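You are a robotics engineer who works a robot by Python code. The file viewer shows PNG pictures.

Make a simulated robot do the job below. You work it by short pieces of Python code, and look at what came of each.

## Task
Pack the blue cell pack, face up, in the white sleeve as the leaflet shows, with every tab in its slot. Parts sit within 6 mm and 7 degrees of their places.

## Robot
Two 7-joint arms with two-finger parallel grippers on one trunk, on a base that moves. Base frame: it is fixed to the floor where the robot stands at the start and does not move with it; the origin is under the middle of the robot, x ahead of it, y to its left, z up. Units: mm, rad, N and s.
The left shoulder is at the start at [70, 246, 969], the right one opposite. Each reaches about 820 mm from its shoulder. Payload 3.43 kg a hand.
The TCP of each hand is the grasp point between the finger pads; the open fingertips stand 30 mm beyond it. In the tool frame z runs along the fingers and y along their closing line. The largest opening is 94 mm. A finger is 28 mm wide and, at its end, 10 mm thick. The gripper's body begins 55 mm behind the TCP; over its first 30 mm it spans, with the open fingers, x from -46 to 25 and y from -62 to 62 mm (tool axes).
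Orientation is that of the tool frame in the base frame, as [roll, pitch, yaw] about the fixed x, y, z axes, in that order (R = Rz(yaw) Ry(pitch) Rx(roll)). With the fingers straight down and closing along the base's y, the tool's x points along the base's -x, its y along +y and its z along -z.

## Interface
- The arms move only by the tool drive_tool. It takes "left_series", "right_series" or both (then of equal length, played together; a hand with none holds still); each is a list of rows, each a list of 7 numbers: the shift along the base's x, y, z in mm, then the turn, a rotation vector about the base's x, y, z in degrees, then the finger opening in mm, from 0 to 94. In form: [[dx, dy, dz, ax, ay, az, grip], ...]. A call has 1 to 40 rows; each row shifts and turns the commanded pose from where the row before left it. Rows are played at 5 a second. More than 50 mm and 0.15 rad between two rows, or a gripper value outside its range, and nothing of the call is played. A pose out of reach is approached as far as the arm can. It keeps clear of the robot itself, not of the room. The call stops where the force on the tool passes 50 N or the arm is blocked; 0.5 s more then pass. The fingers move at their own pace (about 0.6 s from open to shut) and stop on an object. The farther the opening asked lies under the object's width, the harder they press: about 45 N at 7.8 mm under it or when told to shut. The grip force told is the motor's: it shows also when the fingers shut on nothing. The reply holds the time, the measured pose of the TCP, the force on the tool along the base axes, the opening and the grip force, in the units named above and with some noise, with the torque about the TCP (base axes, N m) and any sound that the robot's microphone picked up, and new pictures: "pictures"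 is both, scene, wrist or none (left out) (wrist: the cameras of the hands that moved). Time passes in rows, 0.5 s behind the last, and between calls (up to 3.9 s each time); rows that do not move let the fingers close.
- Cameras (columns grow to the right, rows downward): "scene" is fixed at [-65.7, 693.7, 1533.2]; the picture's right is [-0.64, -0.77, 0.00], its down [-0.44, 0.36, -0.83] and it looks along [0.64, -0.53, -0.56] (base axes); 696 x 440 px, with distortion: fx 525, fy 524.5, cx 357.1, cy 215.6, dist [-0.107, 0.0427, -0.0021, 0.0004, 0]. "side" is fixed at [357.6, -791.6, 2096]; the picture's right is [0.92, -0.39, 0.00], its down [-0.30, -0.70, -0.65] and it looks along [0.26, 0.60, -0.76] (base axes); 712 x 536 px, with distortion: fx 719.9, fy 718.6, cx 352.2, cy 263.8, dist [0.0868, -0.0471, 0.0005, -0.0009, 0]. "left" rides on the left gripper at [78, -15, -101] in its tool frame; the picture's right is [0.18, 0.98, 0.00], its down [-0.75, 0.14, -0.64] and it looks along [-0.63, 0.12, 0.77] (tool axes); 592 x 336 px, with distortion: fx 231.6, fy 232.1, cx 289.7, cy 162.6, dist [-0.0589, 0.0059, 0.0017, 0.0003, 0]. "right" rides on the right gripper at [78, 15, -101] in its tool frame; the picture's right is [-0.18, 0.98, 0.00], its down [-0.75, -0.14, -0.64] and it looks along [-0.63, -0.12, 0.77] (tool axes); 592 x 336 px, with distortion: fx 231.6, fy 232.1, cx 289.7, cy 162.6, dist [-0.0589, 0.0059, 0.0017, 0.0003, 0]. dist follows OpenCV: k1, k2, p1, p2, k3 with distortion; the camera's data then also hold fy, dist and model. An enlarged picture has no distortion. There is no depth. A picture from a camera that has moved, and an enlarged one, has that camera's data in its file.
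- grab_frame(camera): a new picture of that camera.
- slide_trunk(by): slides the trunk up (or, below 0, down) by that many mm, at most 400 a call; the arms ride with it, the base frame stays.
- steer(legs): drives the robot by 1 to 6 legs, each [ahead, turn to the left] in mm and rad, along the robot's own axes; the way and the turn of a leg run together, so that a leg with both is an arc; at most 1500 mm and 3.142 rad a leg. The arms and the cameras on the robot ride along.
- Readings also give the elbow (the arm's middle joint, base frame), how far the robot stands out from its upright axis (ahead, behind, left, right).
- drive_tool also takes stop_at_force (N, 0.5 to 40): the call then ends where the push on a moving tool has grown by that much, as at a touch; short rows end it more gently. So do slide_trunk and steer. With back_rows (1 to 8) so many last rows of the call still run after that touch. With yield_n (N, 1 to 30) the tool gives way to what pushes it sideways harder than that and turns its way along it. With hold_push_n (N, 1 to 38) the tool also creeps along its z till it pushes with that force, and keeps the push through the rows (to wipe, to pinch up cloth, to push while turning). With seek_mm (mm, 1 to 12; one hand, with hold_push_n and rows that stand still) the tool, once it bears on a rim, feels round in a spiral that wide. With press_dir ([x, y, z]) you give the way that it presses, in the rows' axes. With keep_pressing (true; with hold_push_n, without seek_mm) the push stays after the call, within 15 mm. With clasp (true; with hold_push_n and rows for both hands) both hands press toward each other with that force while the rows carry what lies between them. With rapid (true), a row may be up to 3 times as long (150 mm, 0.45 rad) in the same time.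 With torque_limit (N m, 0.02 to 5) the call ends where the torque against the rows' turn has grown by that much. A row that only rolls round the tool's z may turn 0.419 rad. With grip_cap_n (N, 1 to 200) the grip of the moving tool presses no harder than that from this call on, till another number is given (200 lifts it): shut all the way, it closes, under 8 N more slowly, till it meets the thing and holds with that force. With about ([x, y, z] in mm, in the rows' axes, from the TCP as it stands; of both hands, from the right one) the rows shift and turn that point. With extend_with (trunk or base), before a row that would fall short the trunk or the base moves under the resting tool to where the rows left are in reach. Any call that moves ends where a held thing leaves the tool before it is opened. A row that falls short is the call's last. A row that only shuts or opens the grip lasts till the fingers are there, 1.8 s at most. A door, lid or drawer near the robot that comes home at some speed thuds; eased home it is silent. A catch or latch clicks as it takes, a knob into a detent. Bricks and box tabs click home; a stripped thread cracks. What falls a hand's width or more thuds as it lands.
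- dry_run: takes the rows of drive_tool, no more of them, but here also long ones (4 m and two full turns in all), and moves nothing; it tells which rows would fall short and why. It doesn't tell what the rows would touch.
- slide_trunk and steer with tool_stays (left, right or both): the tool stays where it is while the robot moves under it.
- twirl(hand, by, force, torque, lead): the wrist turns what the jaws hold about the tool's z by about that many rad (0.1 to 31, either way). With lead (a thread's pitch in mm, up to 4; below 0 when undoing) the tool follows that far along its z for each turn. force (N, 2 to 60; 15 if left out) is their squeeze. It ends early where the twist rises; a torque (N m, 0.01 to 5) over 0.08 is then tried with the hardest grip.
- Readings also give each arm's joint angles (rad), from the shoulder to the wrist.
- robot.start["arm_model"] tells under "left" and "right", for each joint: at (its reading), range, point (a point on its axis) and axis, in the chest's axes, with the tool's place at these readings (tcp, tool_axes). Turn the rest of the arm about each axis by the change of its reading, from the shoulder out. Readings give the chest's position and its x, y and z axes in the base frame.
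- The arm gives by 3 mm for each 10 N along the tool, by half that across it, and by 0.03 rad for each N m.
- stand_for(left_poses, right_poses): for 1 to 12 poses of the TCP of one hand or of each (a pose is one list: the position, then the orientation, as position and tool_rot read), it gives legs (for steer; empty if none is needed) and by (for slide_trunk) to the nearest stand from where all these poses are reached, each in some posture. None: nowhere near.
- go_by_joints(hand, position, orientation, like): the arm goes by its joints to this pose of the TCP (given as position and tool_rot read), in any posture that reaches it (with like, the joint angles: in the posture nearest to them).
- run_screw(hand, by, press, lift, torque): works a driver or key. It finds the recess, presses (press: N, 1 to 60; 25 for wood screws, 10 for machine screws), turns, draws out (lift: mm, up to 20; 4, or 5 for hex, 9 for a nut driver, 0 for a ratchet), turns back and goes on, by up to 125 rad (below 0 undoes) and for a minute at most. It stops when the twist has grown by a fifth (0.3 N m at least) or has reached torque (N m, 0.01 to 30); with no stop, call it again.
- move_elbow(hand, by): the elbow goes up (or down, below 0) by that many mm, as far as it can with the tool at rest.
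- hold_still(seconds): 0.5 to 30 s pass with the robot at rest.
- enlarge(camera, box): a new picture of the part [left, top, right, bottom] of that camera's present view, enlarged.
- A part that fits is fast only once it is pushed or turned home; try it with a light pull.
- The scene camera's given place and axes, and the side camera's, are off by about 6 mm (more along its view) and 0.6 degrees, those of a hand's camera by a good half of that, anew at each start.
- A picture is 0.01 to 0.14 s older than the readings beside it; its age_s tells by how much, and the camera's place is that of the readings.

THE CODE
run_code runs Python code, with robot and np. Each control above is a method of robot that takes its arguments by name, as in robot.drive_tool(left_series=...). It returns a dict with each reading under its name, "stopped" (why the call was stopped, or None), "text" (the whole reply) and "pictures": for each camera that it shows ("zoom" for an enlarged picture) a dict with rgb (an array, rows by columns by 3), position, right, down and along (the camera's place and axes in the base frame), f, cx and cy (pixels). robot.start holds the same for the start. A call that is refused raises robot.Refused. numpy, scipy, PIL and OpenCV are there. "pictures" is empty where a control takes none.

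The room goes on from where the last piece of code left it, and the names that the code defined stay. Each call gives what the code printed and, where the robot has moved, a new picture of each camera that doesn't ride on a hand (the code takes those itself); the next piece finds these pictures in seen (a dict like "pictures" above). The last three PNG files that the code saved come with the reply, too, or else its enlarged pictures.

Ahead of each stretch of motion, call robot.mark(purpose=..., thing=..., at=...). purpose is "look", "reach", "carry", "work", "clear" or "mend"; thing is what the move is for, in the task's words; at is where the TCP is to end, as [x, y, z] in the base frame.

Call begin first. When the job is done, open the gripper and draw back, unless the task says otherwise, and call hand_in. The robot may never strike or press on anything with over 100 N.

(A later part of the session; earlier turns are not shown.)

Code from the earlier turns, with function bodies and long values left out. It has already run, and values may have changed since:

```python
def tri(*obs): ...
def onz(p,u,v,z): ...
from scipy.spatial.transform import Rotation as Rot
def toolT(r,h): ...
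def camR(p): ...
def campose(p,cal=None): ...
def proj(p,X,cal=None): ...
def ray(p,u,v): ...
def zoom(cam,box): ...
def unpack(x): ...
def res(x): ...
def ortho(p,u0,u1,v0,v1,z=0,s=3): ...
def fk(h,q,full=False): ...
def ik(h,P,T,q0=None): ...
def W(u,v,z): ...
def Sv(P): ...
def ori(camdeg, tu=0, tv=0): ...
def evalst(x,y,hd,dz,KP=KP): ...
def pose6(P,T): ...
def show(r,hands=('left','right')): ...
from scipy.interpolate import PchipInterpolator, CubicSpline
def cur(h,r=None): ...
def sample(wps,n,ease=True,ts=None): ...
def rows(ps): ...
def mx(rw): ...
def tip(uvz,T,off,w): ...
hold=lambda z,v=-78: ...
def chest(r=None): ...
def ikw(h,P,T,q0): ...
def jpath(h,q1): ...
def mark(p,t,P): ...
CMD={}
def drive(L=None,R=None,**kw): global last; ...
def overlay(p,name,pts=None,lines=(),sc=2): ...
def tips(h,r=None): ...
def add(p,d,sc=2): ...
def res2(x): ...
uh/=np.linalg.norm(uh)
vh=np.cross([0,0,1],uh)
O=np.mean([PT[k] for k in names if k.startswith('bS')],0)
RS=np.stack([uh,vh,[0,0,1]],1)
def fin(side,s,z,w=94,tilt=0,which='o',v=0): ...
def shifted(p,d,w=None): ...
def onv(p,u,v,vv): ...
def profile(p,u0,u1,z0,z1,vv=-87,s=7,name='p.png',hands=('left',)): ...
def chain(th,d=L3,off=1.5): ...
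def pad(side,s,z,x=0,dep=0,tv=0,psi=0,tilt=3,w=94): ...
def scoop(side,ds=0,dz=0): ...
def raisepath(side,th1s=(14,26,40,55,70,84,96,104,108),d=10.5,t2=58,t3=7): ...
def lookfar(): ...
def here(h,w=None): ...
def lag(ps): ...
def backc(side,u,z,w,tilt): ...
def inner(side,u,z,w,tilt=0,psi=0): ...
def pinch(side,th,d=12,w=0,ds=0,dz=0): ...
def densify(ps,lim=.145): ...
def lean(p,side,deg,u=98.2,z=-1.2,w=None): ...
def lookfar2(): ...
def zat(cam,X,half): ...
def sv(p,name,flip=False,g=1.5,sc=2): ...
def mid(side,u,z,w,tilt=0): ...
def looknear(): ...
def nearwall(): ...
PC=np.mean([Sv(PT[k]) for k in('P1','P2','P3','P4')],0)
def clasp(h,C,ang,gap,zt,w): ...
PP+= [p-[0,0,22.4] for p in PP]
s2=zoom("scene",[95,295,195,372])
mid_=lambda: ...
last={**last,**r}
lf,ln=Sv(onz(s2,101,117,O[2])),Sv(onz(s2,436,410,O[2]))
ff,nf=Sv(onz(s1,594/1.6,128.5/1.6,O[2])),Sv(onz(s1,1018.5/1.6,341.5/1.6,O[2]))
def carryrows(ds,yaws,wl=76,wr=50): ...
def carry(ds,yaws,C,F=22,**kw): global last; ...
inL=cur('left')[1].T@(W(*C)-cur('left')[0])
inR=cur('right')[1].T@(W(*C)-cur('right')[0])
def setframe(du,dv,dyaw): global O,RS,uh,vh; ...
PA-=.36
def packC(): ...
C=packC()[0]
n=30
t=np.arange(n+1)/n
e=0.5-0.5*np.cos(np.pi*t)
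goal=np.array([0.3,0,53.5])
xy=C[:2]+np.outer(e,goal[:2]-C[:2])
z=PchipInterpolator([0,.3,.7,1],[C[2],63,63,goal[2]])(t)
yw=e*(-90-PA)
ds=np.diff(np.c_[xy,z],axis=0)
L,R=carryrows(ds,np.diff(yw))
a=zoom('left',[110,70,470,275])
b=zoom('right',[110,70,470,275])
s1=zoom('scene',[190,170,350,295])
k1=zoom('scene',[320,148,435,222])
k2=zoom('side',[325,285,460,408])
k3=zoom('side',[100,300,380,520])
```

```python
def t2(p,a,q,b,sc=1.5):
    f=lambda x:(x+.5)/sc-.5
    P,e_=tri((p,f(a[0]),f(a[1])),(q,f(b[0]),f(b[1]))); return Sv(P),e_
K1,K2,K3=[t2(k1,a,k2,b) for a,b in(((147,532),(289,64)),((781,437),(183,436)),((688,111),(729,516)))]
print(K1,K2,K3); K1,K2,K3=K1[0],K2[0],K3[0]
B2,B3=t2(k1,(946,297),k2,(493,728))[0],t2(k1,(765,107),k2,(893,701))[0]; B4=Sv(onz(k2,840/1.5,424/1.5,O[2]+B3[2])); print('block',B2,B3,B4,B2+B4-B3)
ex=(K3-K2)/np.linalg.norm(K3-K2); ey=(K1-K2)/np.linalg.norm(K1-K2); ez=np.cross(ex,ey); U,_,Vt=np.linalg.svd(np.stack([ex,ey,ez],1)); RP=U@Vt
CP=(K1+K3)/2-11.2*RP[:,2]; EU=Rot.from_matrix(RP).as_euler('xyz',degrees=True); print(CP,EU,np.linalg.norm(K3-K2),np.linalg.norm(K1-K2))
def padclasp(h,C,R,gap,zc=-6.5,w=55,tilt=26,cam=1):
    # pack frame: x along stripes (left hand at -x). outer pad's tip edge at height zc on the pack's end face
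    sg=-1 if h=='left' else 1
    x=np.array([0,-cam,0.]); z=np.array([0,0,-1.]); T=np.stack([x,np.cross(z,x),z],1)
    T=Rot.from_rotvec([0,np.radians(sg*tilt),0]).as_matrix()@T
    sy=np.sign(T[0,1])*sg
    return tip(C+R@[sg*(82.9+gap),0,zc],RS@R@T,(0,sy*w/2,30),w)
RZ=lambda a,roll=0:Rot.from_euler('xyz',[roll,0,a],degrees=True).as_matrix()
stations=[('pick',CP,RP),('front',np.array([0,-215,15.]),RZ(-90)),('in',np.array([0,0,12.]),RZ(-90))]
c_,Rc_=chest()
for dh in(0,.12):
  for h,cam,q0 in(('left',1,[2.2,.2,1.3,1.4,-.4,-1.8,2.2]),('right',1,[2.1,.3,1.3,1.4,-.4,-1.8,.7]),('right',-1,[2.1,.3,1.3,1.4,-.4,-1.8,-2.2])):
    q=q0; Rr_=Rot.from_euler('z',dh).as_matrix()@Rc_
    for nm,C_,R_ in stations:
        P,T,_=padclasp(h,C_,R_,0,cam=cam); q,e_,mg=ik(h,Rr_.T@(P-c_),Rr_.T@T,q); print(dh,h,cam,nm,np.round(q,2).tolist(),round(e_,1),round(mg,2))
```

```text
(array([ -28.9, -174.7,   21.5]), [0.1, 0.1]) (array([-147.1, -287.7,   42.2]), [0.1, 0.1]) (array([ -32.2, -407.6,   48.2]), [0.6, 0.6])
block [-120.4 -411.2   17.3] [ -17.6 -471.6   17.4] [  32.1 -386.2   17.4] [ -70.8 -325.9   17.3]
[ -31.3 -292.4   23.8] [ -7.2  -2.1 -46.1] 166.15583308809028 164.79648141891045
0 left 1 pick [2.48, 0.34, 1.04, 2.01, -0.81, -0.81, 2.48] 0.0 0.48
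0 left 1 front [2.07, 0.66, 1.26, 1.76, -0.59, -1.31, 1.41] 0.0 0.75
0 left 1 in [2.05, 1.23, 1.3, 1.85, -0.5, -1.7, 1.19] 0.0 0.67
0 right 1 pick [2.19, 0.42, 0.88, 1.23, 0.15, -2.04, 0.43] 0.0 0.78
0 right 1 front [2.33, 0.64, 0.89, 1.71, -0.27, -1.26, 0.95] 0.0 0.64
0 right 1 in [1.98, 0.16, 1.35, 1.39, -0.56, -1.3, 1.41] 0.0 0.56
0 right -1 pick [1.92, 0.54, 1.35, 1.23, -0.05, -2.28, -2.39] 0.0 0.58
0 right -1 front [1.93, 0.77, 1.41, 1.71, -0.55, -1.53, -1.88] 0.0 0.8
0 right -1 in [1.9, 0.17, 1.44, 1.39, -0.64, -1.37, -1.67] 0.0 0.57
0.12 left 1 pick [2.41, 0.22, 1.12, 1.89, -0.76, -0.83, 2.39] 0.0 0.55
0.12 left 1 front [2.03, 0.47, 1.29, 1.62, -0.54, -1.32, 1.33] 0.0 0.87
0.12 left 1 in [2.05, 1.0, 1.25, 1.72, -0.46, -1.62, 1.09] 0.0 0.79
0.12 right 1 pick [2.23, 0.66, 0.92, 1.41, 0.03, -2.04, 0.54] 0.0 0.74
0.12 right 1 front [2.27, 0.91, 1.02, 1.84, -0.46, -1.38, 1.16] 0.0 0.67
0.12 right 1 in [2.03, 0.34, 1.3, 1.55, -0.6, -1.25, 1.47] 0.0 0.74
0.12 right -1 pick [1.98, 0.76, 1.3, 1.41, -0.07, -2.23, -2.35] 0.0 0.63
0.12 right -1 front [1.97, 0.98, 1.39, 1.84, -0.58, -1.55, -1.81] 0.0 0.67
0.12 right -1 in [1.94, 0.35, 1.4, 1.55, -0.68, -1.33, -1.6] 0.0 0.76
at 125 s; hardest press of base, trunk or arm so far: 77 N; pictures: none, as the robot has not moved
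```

```python
cl,cr=here('left'),here('right')
tl,tr=padclasp('left',CP,RP,6),padclasp('right',CP,RP,6)
def blend(a,b,f): return Rot.from_rotvec(f*Rot.from_matrix(b@a.T).as_rotvec()).as_matrix()@a
ts=[0,.25,.55,.85,1]
pL=sample([cl,(W(-55,-45,105),blend(cl[1],tl[1],.2),68),(W(-90,-130,112),blend(cl[1],tl[1],.62),60),shifted((tl[0],blend(cl[1],tl[1],.97),55),(-6,6,30)),tl],28,ts=ts)
pR=sample([cr,(W(5,-200,112),blend(cr[1],tr[1],.2),52),(W(22,-305,115),blend(cr[1],tr[1],.65),55),shifted((tr[0],blend(cr[1],tr[1],.98),55),(6,-6,34)),tr],28,ts=ts)
fut=lambda h:[padclasp(h,C_,R_,-9) for _,C_,R_ in stations]
print(mx(rows(pL)),mx(rows(pR)),robot.dry_run(left_series=rows(pL+fut('left')),right_series=rows(pR+fut('right')))['text'])
def clear_pack(ps):
    m=1e9
    for P,T,w in ps:
        for sx in(-14,14):
            for y in(w/2,w/2+10,-w/2,-w/2-10):
                q=np.abs((Sv(P+T@[sx,y,30])-CP)@RP)-[83,83,11.2]; m=min(m,np.linalg.norm(np.maximum(q,0))+min(q.max(),0))
    return m
print(clear_pack(pL),clear_pack(pR))
```

```text
(np.float64(19.9), np.float64(0.17)) (np.float64(19.8), np.float64(0.094)) every row is in reach
5.899999999999963 5.899999999999949
at 125 s; hardest press of base, trunk or arm so far: 77 N; pictures: scene, side
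```

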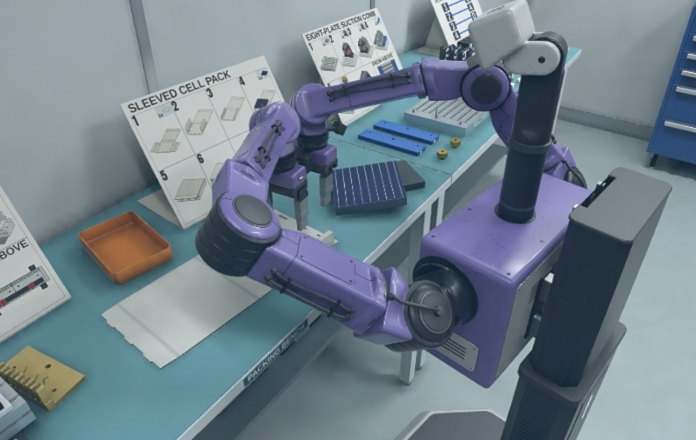

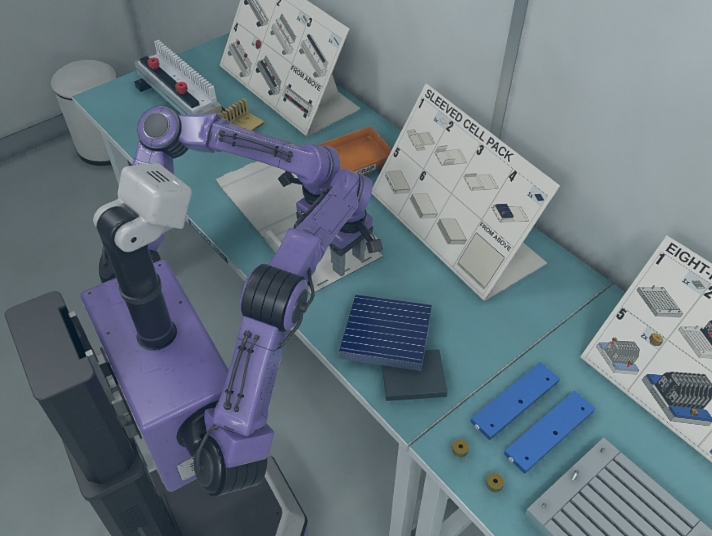

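```python
pL=sample([cl,(W(-55,-45,105),blend(cl[1],tl[1],.22),68),(W(-90,-130,112),blend(cl[1],tl[1],.6),60),shifted((tl[0],blend(cl[1],tl[1],.97),55),(-6,6,30)),tl],31,ts=ts)
pR=sample([cr,(W(5,-200,112),blend(cr[1],tr[1],.2),52),(W(22,-305,115),blend(cr[1],tr[1],.65),55),shifted((tr[0],blend(cr[1],tr[1],.98),55),(6,-6,34)),tr],31,ts=ts)
print(mx(rows(pL)),clear_pack(pL),clear_pack(pR))
mark("mend","blue cell pack",tr[0])
r=drive(pL,pR); print(Sv(tl[0]),Sv(tr[0]))
def packpts(C,R): return [W(*(C+R@[sx*82.9,sy*82.9,sz*11.2])) for sx in(1,-1) for sy in(1,-1) for sz in(1,-1)]
def inpack(h,C,R): return [((Sv(t)-C)@R) for t in tips(h)]
print(inpack('left',CP,RP)); print(inpack('right',CP,RP))
a=zoom('left',[110,30,500,251]); b=zoom('right',[90,30,480,251]); overlay(a,'a.png',packpts(CP,RP),sc=1.5);overlay(b,'b.png',packpts(CP,RP),sc=1.5)
```

```text
(np.float64(18.2), np.float64(0.149)) 5.899999999999963 5.899999999999949
stopped: None t 131.5
left uvz [ -82.3 -234.3   53.7] F [-0.4  0.3 -0.3] M [-0.04, 0.01, 0.01] w 56.8 g 0.0 q [2.8, 0.12, 0.78, 2.03, -0.23, -0.56, 1.94]
right uvz [  24.7 -344.1   59.2] F [-0.2 -0.8 -0.4] M [0.0, 0.0, 0.0] w 53.1 g 0.1 q [2.41, 0.07, 0.28, 1.21, 0.64, -1.92, 0.01]
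>> ["left joints allow a turn about the tool's z of: [5.934, -1.571]", "right joints allow a turn about the tool's z of: [3.142, -4.363]", 'the right upper arm leant on something, up to 36 N', 'hardest press of base, trunk or arm so far: 77 N', 'stops so far: 1']
[ -82.7 -233.    53.2] [  24.4 -344.5   58.8]
[array([-88.6, -14. ,  -6.6]), array([-37.5, -14.2,  18.3]), array([-88.5,  13. ,  -6.5]), array([-37.4,  12.8,  18.3])]
[array([ 40.4, -13.2,  17.5]), array([ 88.2, -13. ,  -5.5]), array([40.3, 13.8, 17.5]), array([88.1, 14. , -5.6])]
at 131 s; hardest press of base, trunk or arm so far: 77 N; pictures: scene, side, a.png, b.png
```

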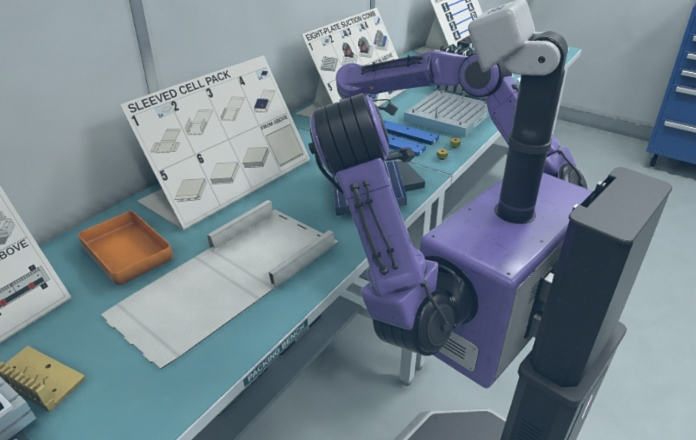

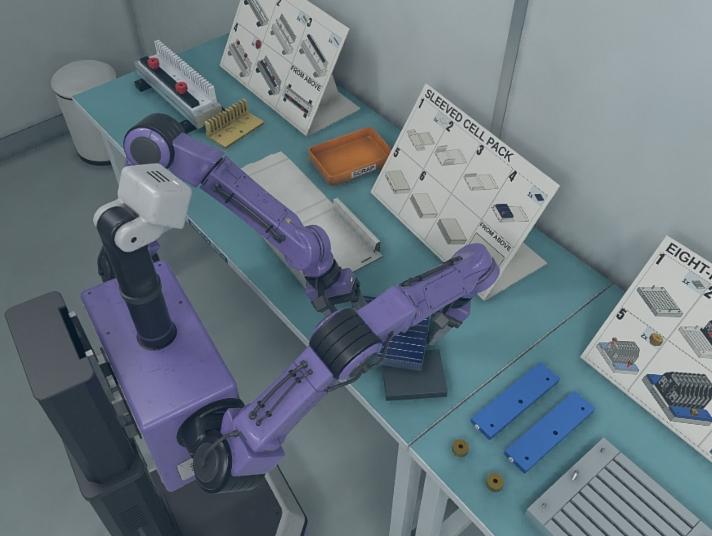

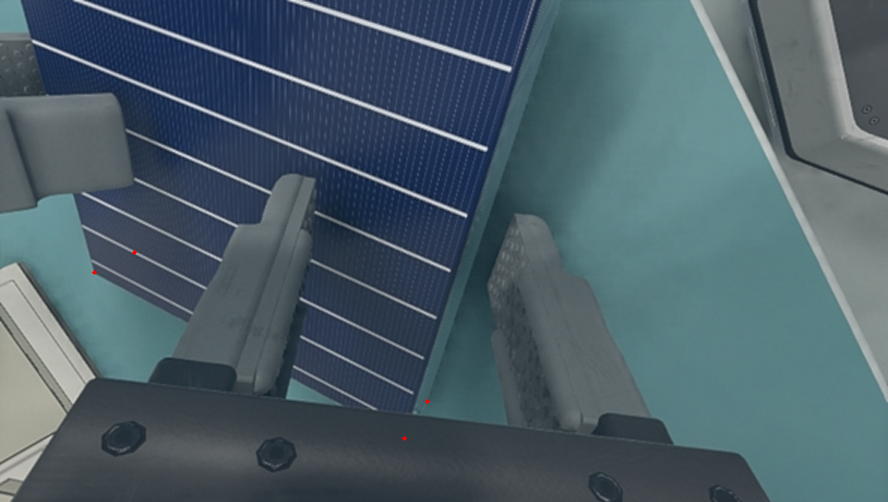

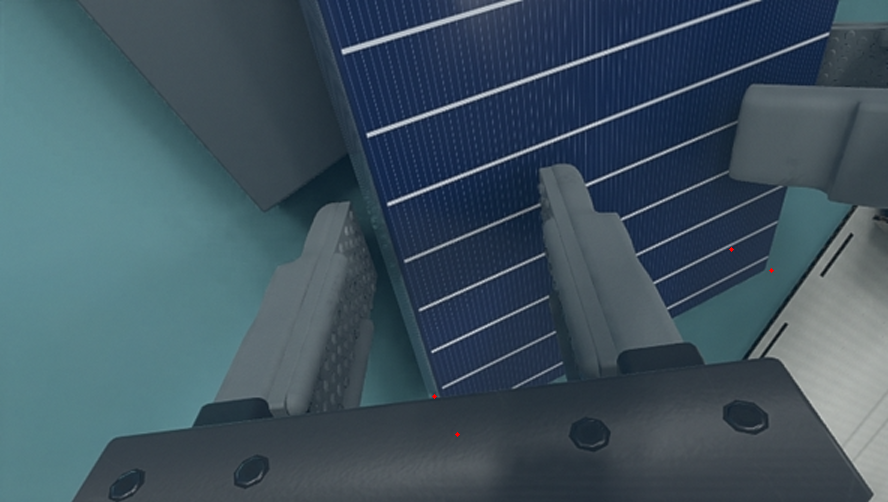

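```python
c_,Rc_=chest(); P,T,_=cur('right')
q,_,_=ikw('right',P,T,[2.0,.5,1.2,1.23,0,-2.2,.5]); 
e1=(c_+Rc_@fk('right',q,True)[2][3]); e0=c_+Rc_@fk('right',last['right_joint angles'],True)[2][3]; print(np.round(q,2).tolist(),Sv(e0),Sv(e1))
mark("mend","blue cell pack",P)
r=robot.move_elbow(hand='right',by=-60); last={**last,**r}; show(r); print(r['text'].split('\n')[-3:])
cl,cr=here('left'),here('right')
gl=[padclasp('left',CP,RP,g) for g in(2,-1,-4,-7,-8.5)]; gr=[padclasp('right',CP,RP,g) for g in(2,-1,-4,-7,-8.5)]
mark("reach","blue cell pack",gr[1][0])
r=drive([cl]+gl,[cr]+gr)
print(inpack('left',CP,RP)); print(inpack('right',CP,RP))
a=zoom('left',[110,30,500,251]); b=zoom('right',[90,30,480,251]); overlay(a,'a.png',packpts(CP,RP),sc=1.5);overlay(b,'b.png',packpts(CP,RP),sc=1.5)
```

```text
[2.18, 0.41, 0.88, 1.21, 0.15, -2.06, 0.43] [-229.  -433.7  312.4] [-213.8 -517.3  258.2]
stopped: None t 132.8
left uvz [ -82.2 -234.6   53.7] F [-0.  -0.7 -0.2] M [-0.01, -0.02, -0.02] w 56.8 g 0.1 q [2.8, 0.12, 0.78, 2.03, -0.23, -0.56, 1.94]
right uvz [  24.  -344.2   58.4] F [-0.4 -0.5 -0.3] M [-0.02, 0.02, -0.02] w 53.1 g 0.0 q [2.15, 0.43, 0.92, 1.2, 0.13, -2.08, 0.46]
['chest axes: [[0.9908, 0.1356, -0.0004], [-0.1356, 0.9908, 0.0004], [0.0004, -0.0003, 1.0]]', 'hardest press of base, trunk or arm so far: 77 N', 'stops so far: 1']
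stopped: None t 134.2
left uvz [ -78.7 -237.8   51.7] F [-15.3  14.    0.6] M [0.51, 0.58, -0.24] w 56.2 g 9.4 q [2.76, 0.11, 0.79, 1.98, -0.21, -0.61, 1.94]
right uvz [  18.4 -340.3   59.2] F [ 14.9 -13.6  -2.6] M [-0.41, -0.56, 0.1] w 54.8 g 9.7 q [2.18, 0.44, 0.92, 1.26, 0.09, -2.03, 0.46]
>> ["left joints allow a turn about the tool's z of: [5.934, -1.571]", "right joints allow a turn about the tool's z of: [3.142, -4.363]", 'hardest press of base, trunk or arm so far: 77 N', 'stops so far: 1']
[array([-84.6, -13.9,  -8.1]), array([-33.3, -14. ,  15. ]), array([-84.4,  13.1,  -8.3]), array([-33.2,  13. ,  14.8])]
[array([ 32.7, -14.6,  17. ]), array([ 82.6, -15.1,  -5.7]), array([33. , 12.4, 17. ]), array([82.9, 11.9, -5.6])]
at 134 s; hardest press of base, trunk or arm so far: 77 N; pictures: scene, side, a.png, b.png
```

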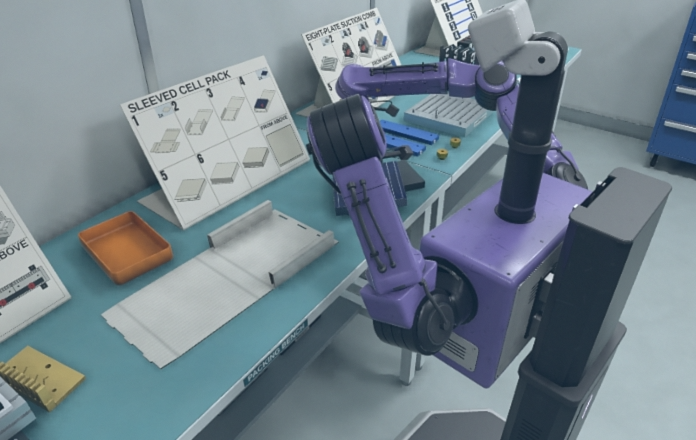

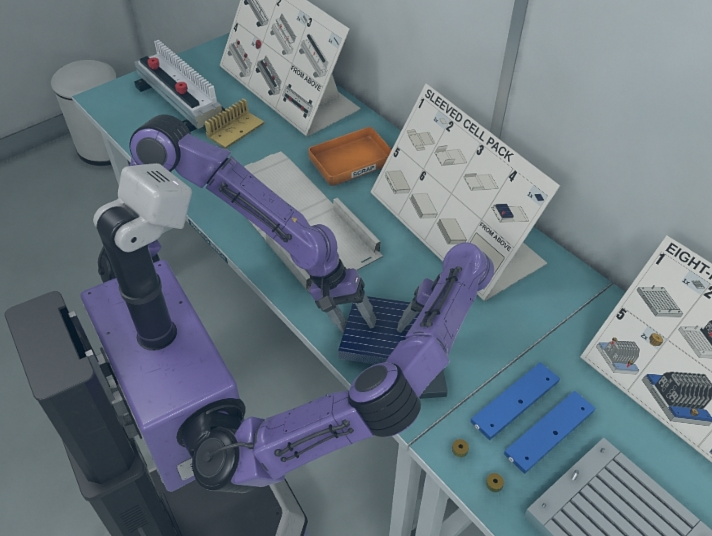

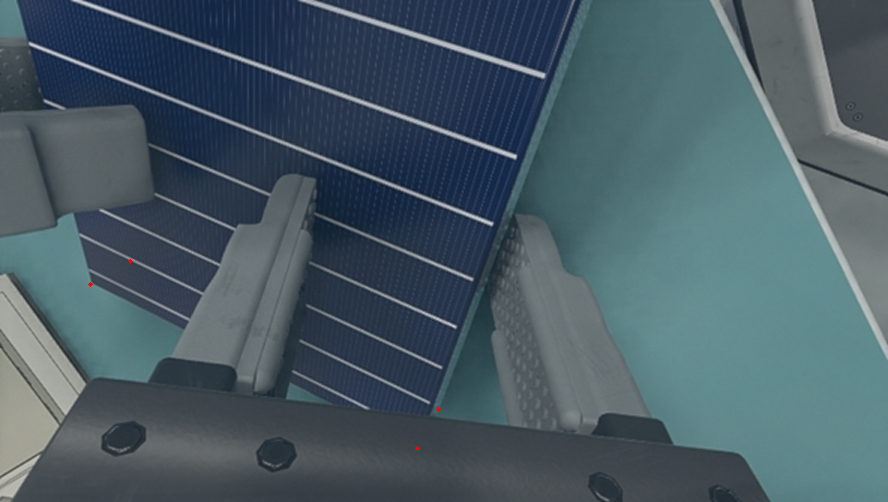

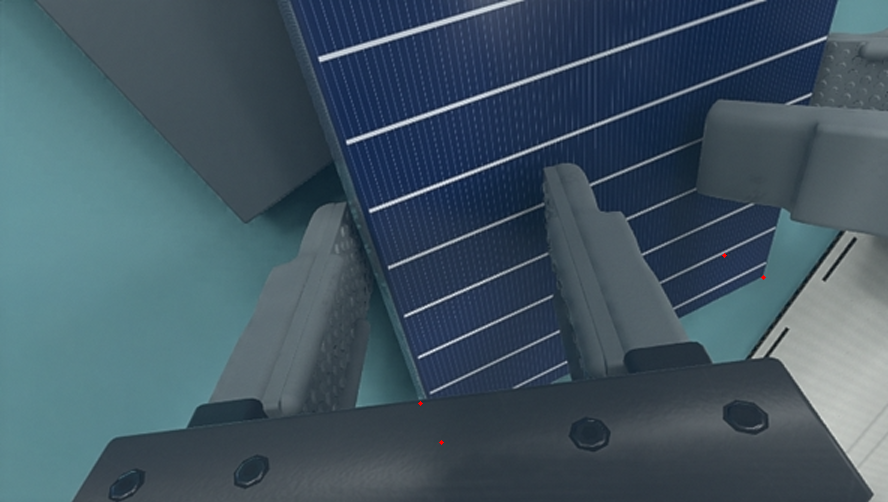

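```python
def both(seq):
    return [CMD['left']]+[padclasp('left',C,R,g,tilt=t) for C,R,g,t in seq],[CMD['right']]+[padclasp('right',C,R,g,tilt=t) for C,R,g,t in seq]
RE=lambda f,yaw:Rot.from_euler('xyz',[EU[0]*f,EU[1]*f,yaw],degrees=True).as_matrix()
seq=[(CP,RP,-11,27),(CP,RP,-13.5,28)]+[(CP+[0,0,dz],RE(f,EU[2]),-13.5,28) for dz,f in((2,1),(5,.9),(8,.65),(11,.35),(13,.1),(14,0))]
pL,pR=both(seq)
mark("carry","blue cell pack",pR[-1][0])
r=drive(pL,pR); C1=CP+[0,0,14]
print(inpack('left',C1,RE(0,EU[2]))); print(inpack('right',C1,RE(0,EU[2])))
a=zoom('left',[110,30,500,251]); b=zoom('right',[90,30,480,251]); sv(a,'a.png',g=1,sc=1.5);sv(b,'b.png',g=1,sc=1.5)
k2=zoom('side',[305,265,460,408]); sv(k2,'c.png',g=1.3,sc=1.3)
```

```text
stopped: None t 136.4
left uvz [ -78.9 -241.5   64.9] F [-20.9  20.   -5.6] M [0.75, 0.81, -0.18] w 58.6 g 14.5 q [2.84, 0.03, 0.8, 1.95, -0.23, -0.68, 2.02]
right uvz [  16.5 -344.9   68.5] F [ 20.6 -20.2  -3.9] M [-0.77, -0.82, -0.09] w 58.2 g 14.1 q [2.2, 0.53, 0.96, 1.32, 0.06, -1.94, 0.38]
>> ["left joints allow a turn about the tool's z of: [5.934, -1.222]", "right joints allow a turn about the tool's z of: [3.142, -4.363]", 'hardest press of base, trunk or arm so far: 77 N', 'stops so far: 1']
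[array([-83.5, -12.6, -12.5]), array([-30.5, -12.9,  12.5]), array([-83.3,  14.4, -12.5]), array([-30.3,  14.1,  12.4])]
[array([ 31.6, -15.1,  16.1]), array([ 84.2, -15.8,  -8.8]), array([31.9, 11.9, 16. ]), array([84.5, 11.2, -8.9])]
at 136 s; hardest press of base, trunk or arm so far: 77 N; pictures: scene, side, a.png, b.png, c.png
```

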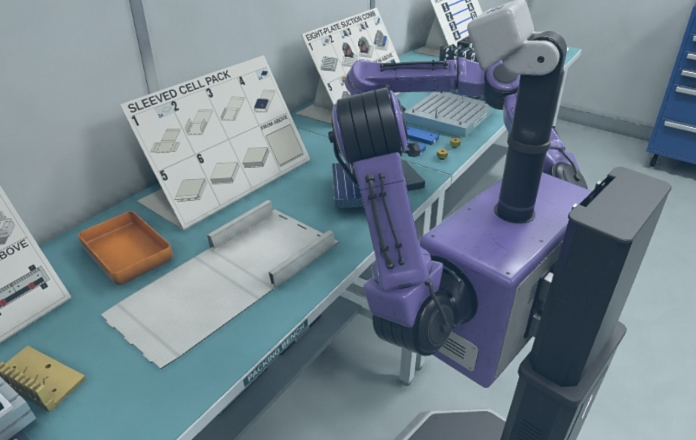

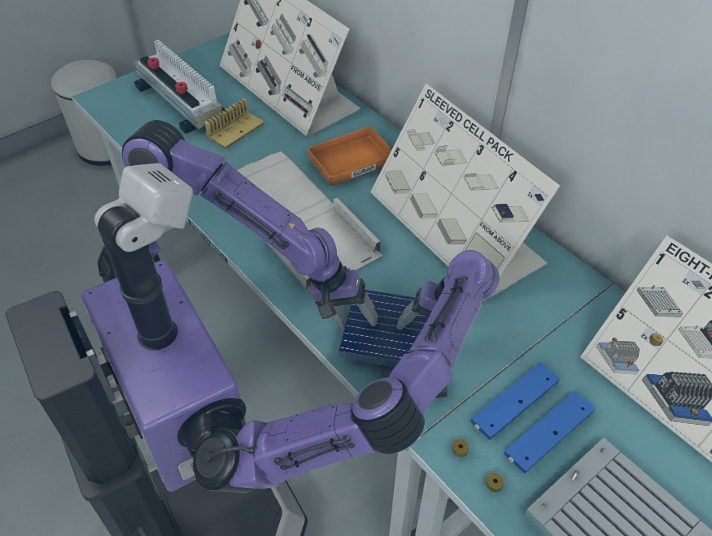

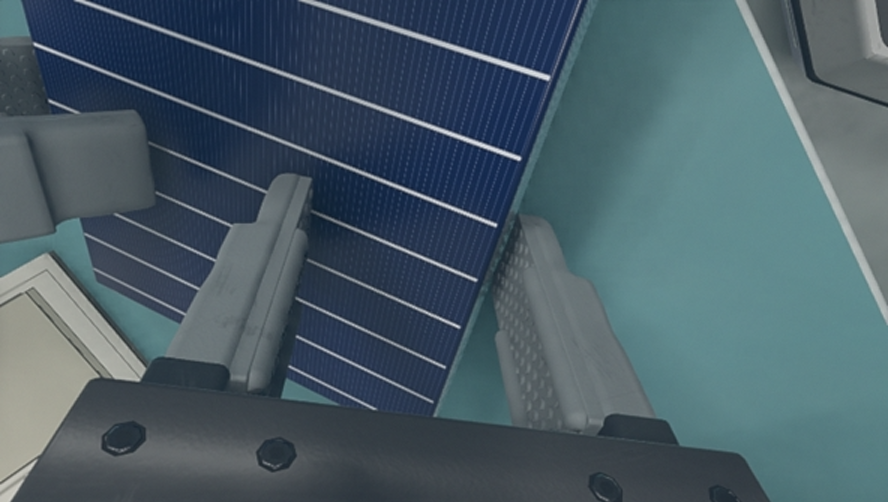

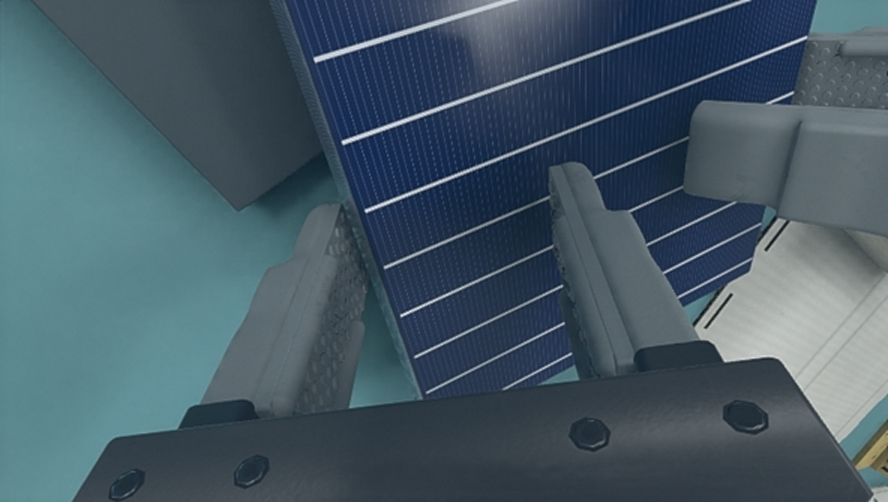

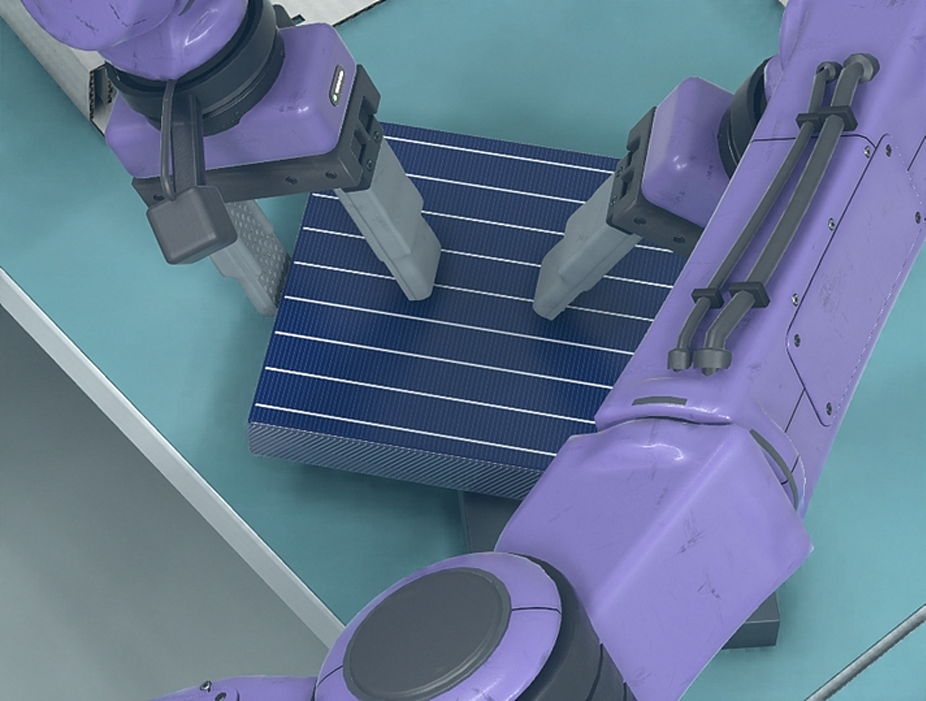

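```python
n=20; t=np.arange(1,n+1)/n; e=0.15*t+0.85*(0.5-0.5*np.cos(np.pi*t))
C2=np.array([0,-200,24.]); zz=PchipInterpolator([0,.5,1],[C1[2],C1[2],C2[2]])(e)
seq=[(np.r_[C1[:2]+k*(C2[:2]-C1[:2]),z],RE(0,EU[2]+k*(-90-EU[2])),-14,28) for k,z in zip(e,zz)]
print([ (round(float(np.abs((np.array([-71,-326,0])-C)@R)[:2].max()-83)),round(C[2]-15-17.3)) for C,R,_,_ in seq])
pL,pR=both(seq); d=robot.dry_run(left_series=rows(pL),right_series=rows(pR))['text']; print(d)
if d.startswith('every row'):
    mark("carry","blue cell pack",pR[-1][0])
    r=drive(pL,pR)
    print(inpack('left',C2,RZ(-90))); print(inpack('right',C2,RZ(-90)))
    a=zoom('left',[110,30,500,251]); b=zoom('right',[90,30,480,251]); sv(a,'a.png',g=1,sc=1.5);sv(b,'b.png',g=1,sc=1.5)
    k2=zoom('side',[260,200,440,380]); sv(k2,'c.png',g=1.3,sc=1.5)
```

```text
[(-30, 5), (-28, 5), (-25, 5), (-22, 5), (-18, 5), (-14, 5), (-10, 5), (-7, 5), (-4, 5), (-2, 5), (-1, 5), (0, 4), (1, 2), (10, 0), (19, -2), (27, -4), (33, -5), (38, -7), (41, -8), (43, -8)]
every row is in reach
stopped: None t 140.8
left uvz [   1.1 -130.1   53.1] F [ 0.8 30.1 -5.4] M [1.1, 0.03, 0.04] w 58.7 g 15.0 q [2.39, 0.55, 0.88, 1.76, -0.3, -1.14, 1.13]
right uvz [   2.6 -268.5   53.9] F [ -0.8 -30.7  -5.2] M [-1.12, 0.0, 0.08] w 58.5 g 14.9 q [2.39, 0.54, 0.84, 1.68, -0.18, -1.23, 0.92]
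>> ["left joints allow a turn about the tool's z of: [5.061, -2.793]", "right joints allow a turn about the tool's z of: [2.793, -4.887]", 'hardest press of base, trunk or arm so far: 77 N', 'stops so far: 1']
[array([-83.5, -12.7, -10.5]), array([-30.5, -12.4,  14.7]), array([-83.6,  14.3, -10.7]), array([-30.6,  14.6,  14.5])]
[array([ 29.3, -11.1,  15.3]), array([ 82.2, -10.9,  -9.7]), array([29.2, 15.9, 15.3]), array([82.1, 16.1, -9.8])]
at 141 s; hardest press of base, trunk or arm so far: 77 N; pictures: scene, side, a.png, b.png, c.png
```

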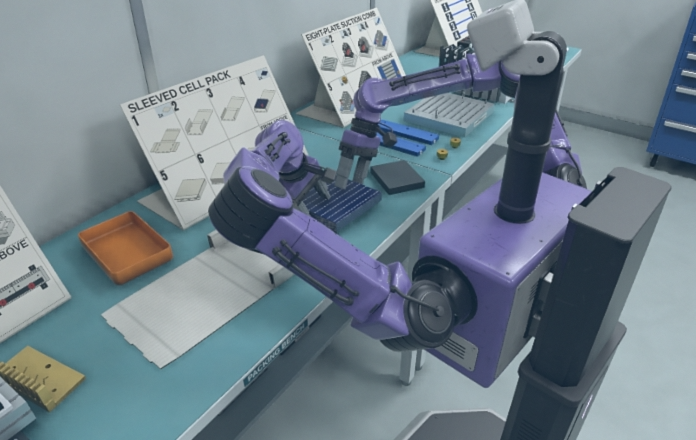

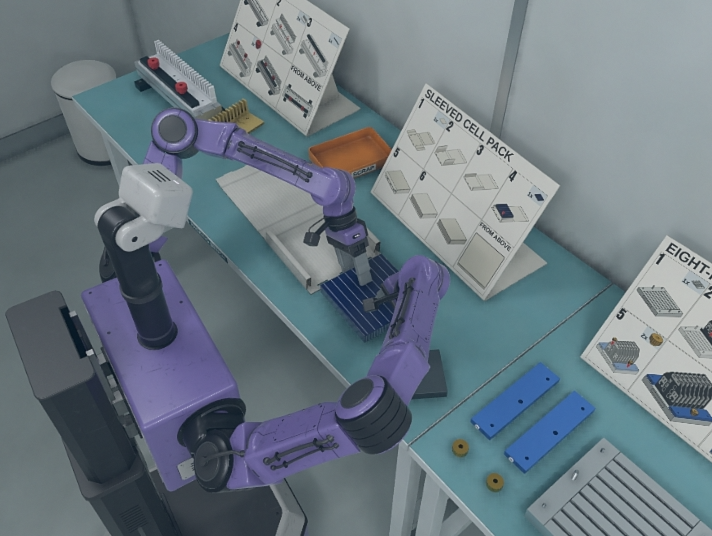

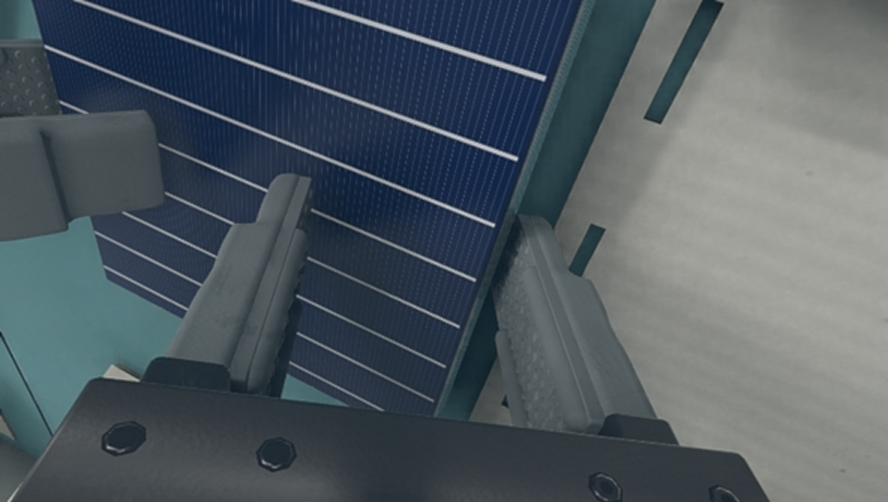

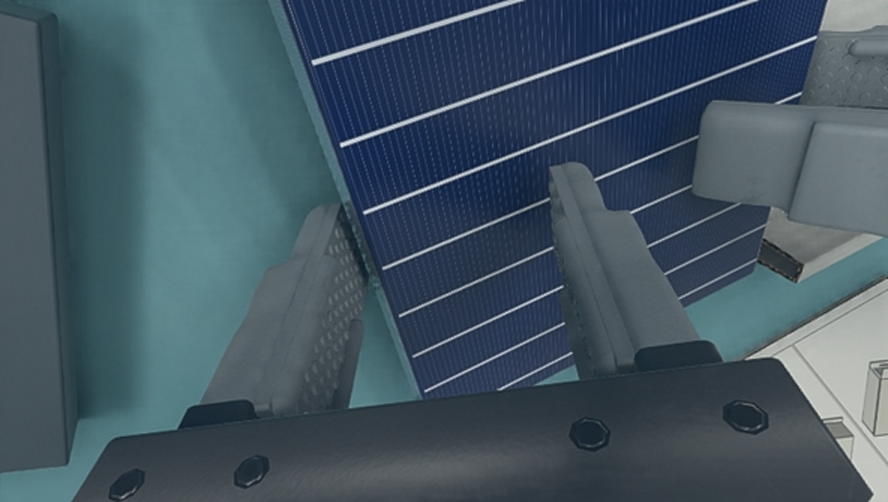

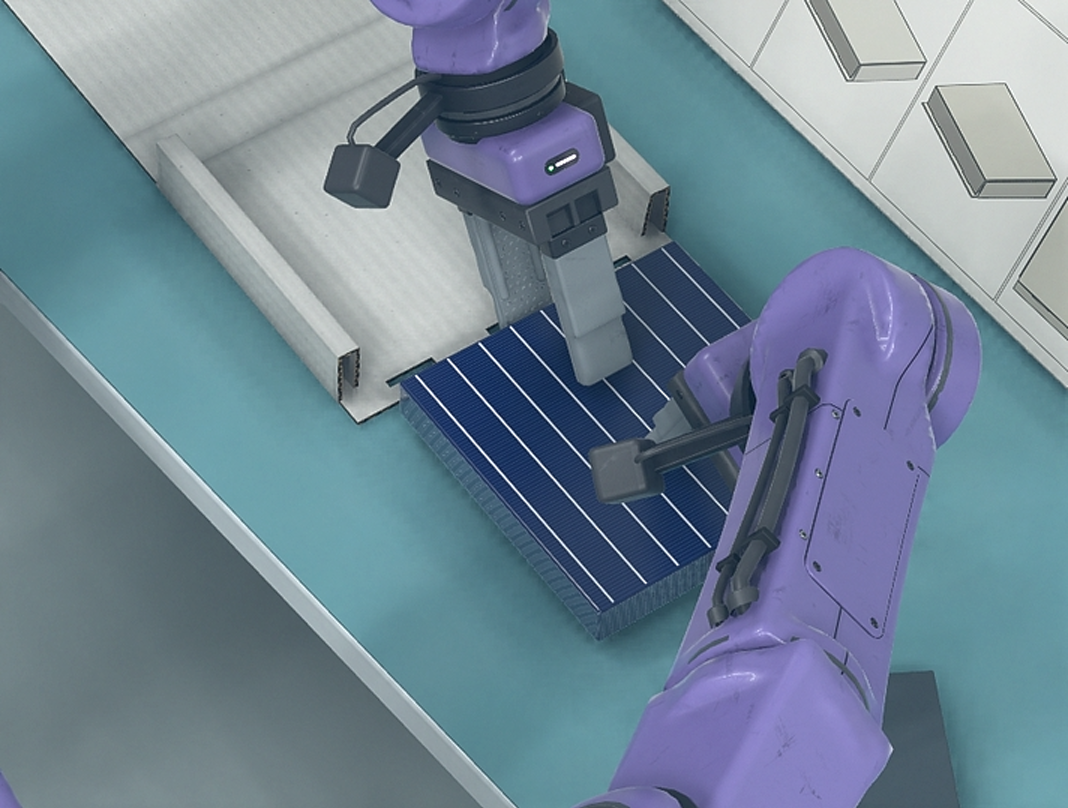

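```python
k1=zoom('scene',[290,175,395,250]); sv(k1,'a.png',g=1.2,sc=1.5)
k2=zoom('side',[290,235,400,350]); overlay(k2,'b.png',packpts(C2-[0,0,3.3],RZ(-90))+[W(-98.7,-103.4,0),W(98.7,-103.4,0)],sc=1.5)
a=zoom('left',[280,0,592,177]); overlay(a,'c.png',packpts(C2-[0,0,3.3],RZ(-90))+[W(-98.7,-103.4,0),W(-86.5,-84.4,0)],sc=1.5)
```

```text
at 141 s; hardest press of base, trunk or arm so far: 77 N; pictures: a.png, b.png, c.png
```

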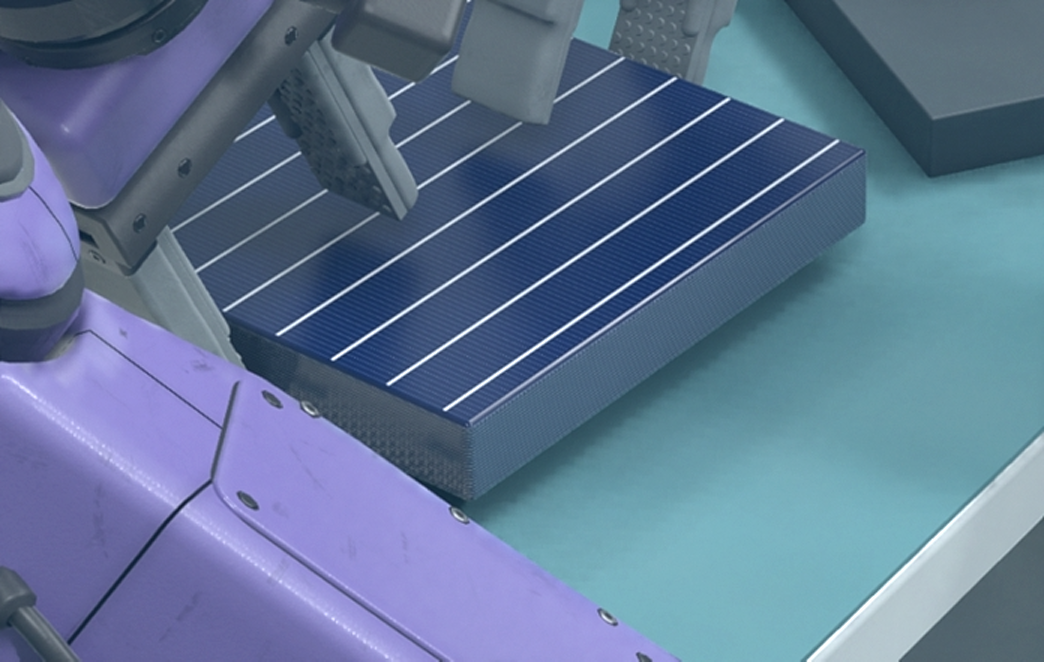

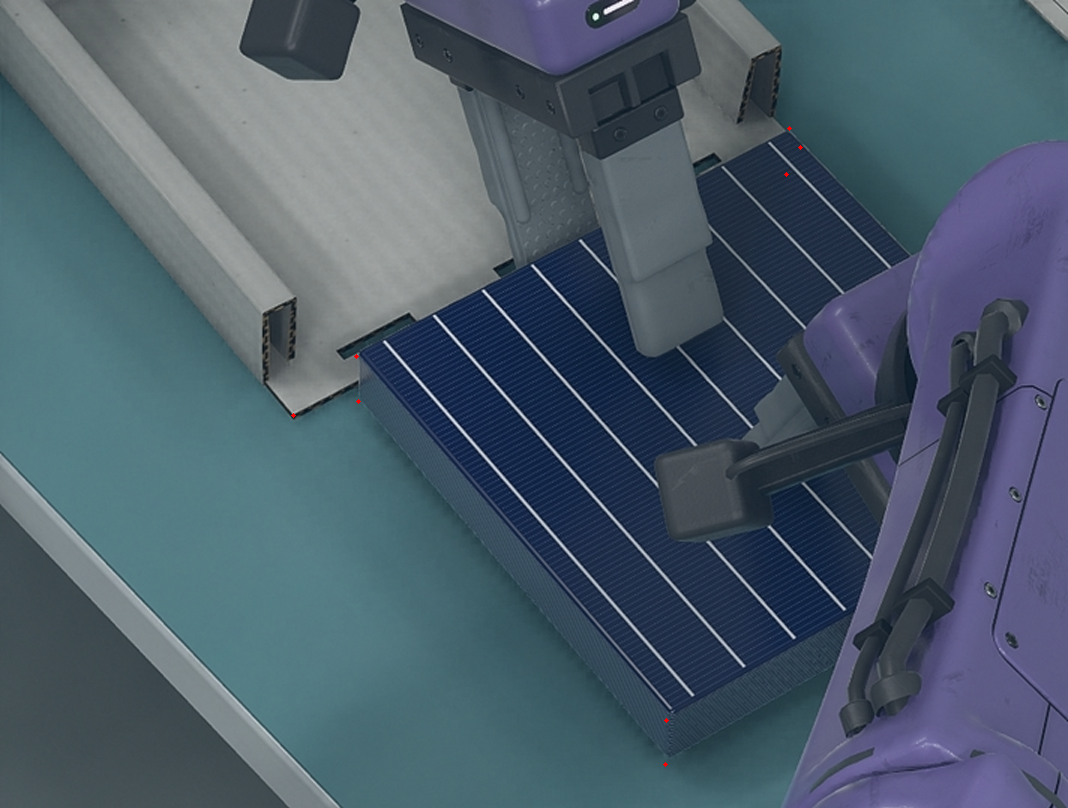

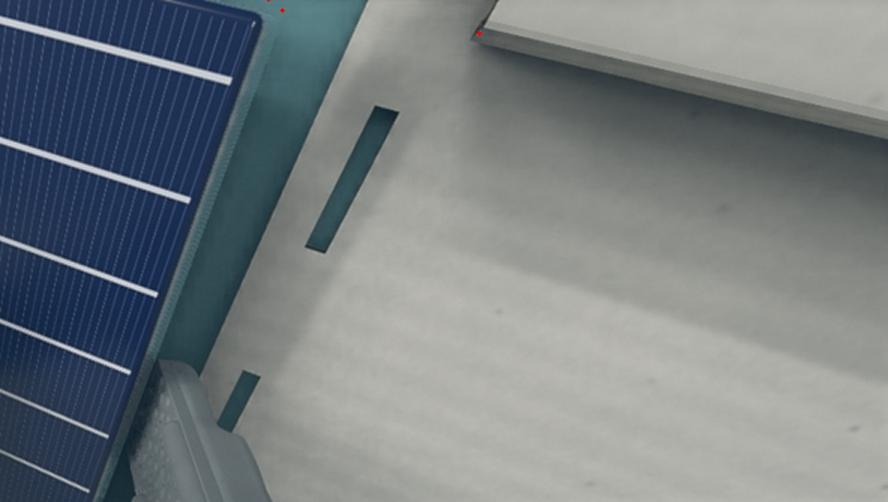

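```python
A_=t2(k1,(468,428),k2,(359,356)); B_=t2(k1,(866,150),k2,(672,712)); print(A_,B_)
# stripe ends at the leading edge
for a_,b_ in(((445,409),(384,341)),((387,384),(435,315)),((332,359),(484,290)),((277,335),(532,265)),((223,311),(581,240))): print(t2(k1,a_,k2,b_))
for z in(30,32,34,36,38): print(z,Sv(onz(k2,789/1.5,131/1.5,O[2]+z)))
print(Sv(onz(a,264/1.5,14/1.5,O[2]+A_[0][2])),Sv(onz(a,471/1.5,39/1.5,O[2])),Sv(onz(a,482/1.5,27/1.5,O[2]+33)))
```

```text
(array([ -81.4, -117. ,   31.5]), [0.4, 0.4]) (array([ -80.2, -281.8,   32.3]), [0.0, 0.0])
(array([ -72.9, -117.8,   33.2]), [0.1, 0.1])
(array([ -53.9, -117.7,   32.5]), [0.0, 0.0])
(array([ -35.6, -117.7,   32.1]), [0.0, 0.0])
(array([ -17.2, -117.4,   31.6]), [0.1, 0.1])
(array([   1.5, -117.4,   31.1]), [0.0, 0.0])
30 [  83.3 -116.9   30. ]
32 [  82.2 -118.3   32. ]
34 [  81.1 -119.7   34. ]
36 [  80.  -121.1   36. ]
38 [  78.9 -122.5   38. ]
[ -81.1 -116.9   31.5] [-85.5 -85.    0. ] [-85.1 -88.2  33. ]
at 141 s; hardest press of base, trunk or arm so far: 77 N; pictures: none, as the robot has not moved
```

```python
n=19; t=np.arange(1,n+1)/n; e=0.12*t+0.88*(0.5-0.5*np.cos(np.pi*t))
seq=[]
for i,k in enumerate(e):
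    f=min(1,(i+1)/3); seq.append((np.array([-1.3*f,-200+199.5*k,24-1.5*k]),RZ(-90-.4*f,1.4*f),-14,28))
pL,pR=both(seq); d=robot.dry_run(left_series=rows(pL),right_series=rows(pR))['text']; print(d)
if d.startswith('every row'):
    mark("carry","blue cell pack",pR[-1][0])
    r=drive(pL,pR); C3,R3=seq[-1][:2]
    print(inpack('left',C3,RZ(-90))); print(inpack('right',C3,RZ(-90)))
    pts=packpts(np.array([0,0,C3[2]-3.3]),RZ(-90))+[W(-98.7,-103.4,0),W(98.7,-103.4,0),W(-98.7,91,0),W(95.3,346.2,0),W(-96.2,346.2,0)]
    a=zoom('left',[200,0,592,222]); b=zoom('right',[0,0,392,222]); overlay(a,'a.png',pts,sc=1.5);overlay(b,'b.png',pts,sc=1.5)
    k2=zoom('side',[205,140,415,310]); overlay(k2,'c.png',pts,sc=1.5)
```

```text
every row is in reach
stopped: None t 145.0
left uvz [ 0.3 71.  52.5] F [ 2.  29.2 -5.3] M [1.08, -0.03, 0.14] w 58.5 g 14.2 q [2.59, 1.09, 0.66, 1.86, -0.38, -1.47, 0.97]
right uvz [  0.  -69.8  52.3] F [ -1.  -29.6  -5.2] M [-1.06, 0.09, 0.05] w 58.3 g 14.2 q [2.3, 0.02, 0.97, 1.39, -0.11, -1.08, 1.09]
>> ["left joints allow a turn about the tool's z of: [4.189, -3.142]", "right joints allow a turn about the tool's z of: [2.269, -4.887]", 'hardest press of base, trunk or arm so far: 77 N', 'stops so far: 1']
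[array([-85., -11., -10.]), array([-32.2, -11.7,  15.2]), array([-84.9,  16. ,  -9.4]), array([-32.1,  15.3,  15.8])]
[array([ 30.1, -11.7,  14.8]), array([ 82.8, -11.3, -10.1]), array([30.2, 15.3, 15.4]), array([82.9, 15.7, -9.4])]
at 145 s; hardest press of base, trunk or arm so far: 77 N; pictures: scene, side, a.png, b.png, c.png
```

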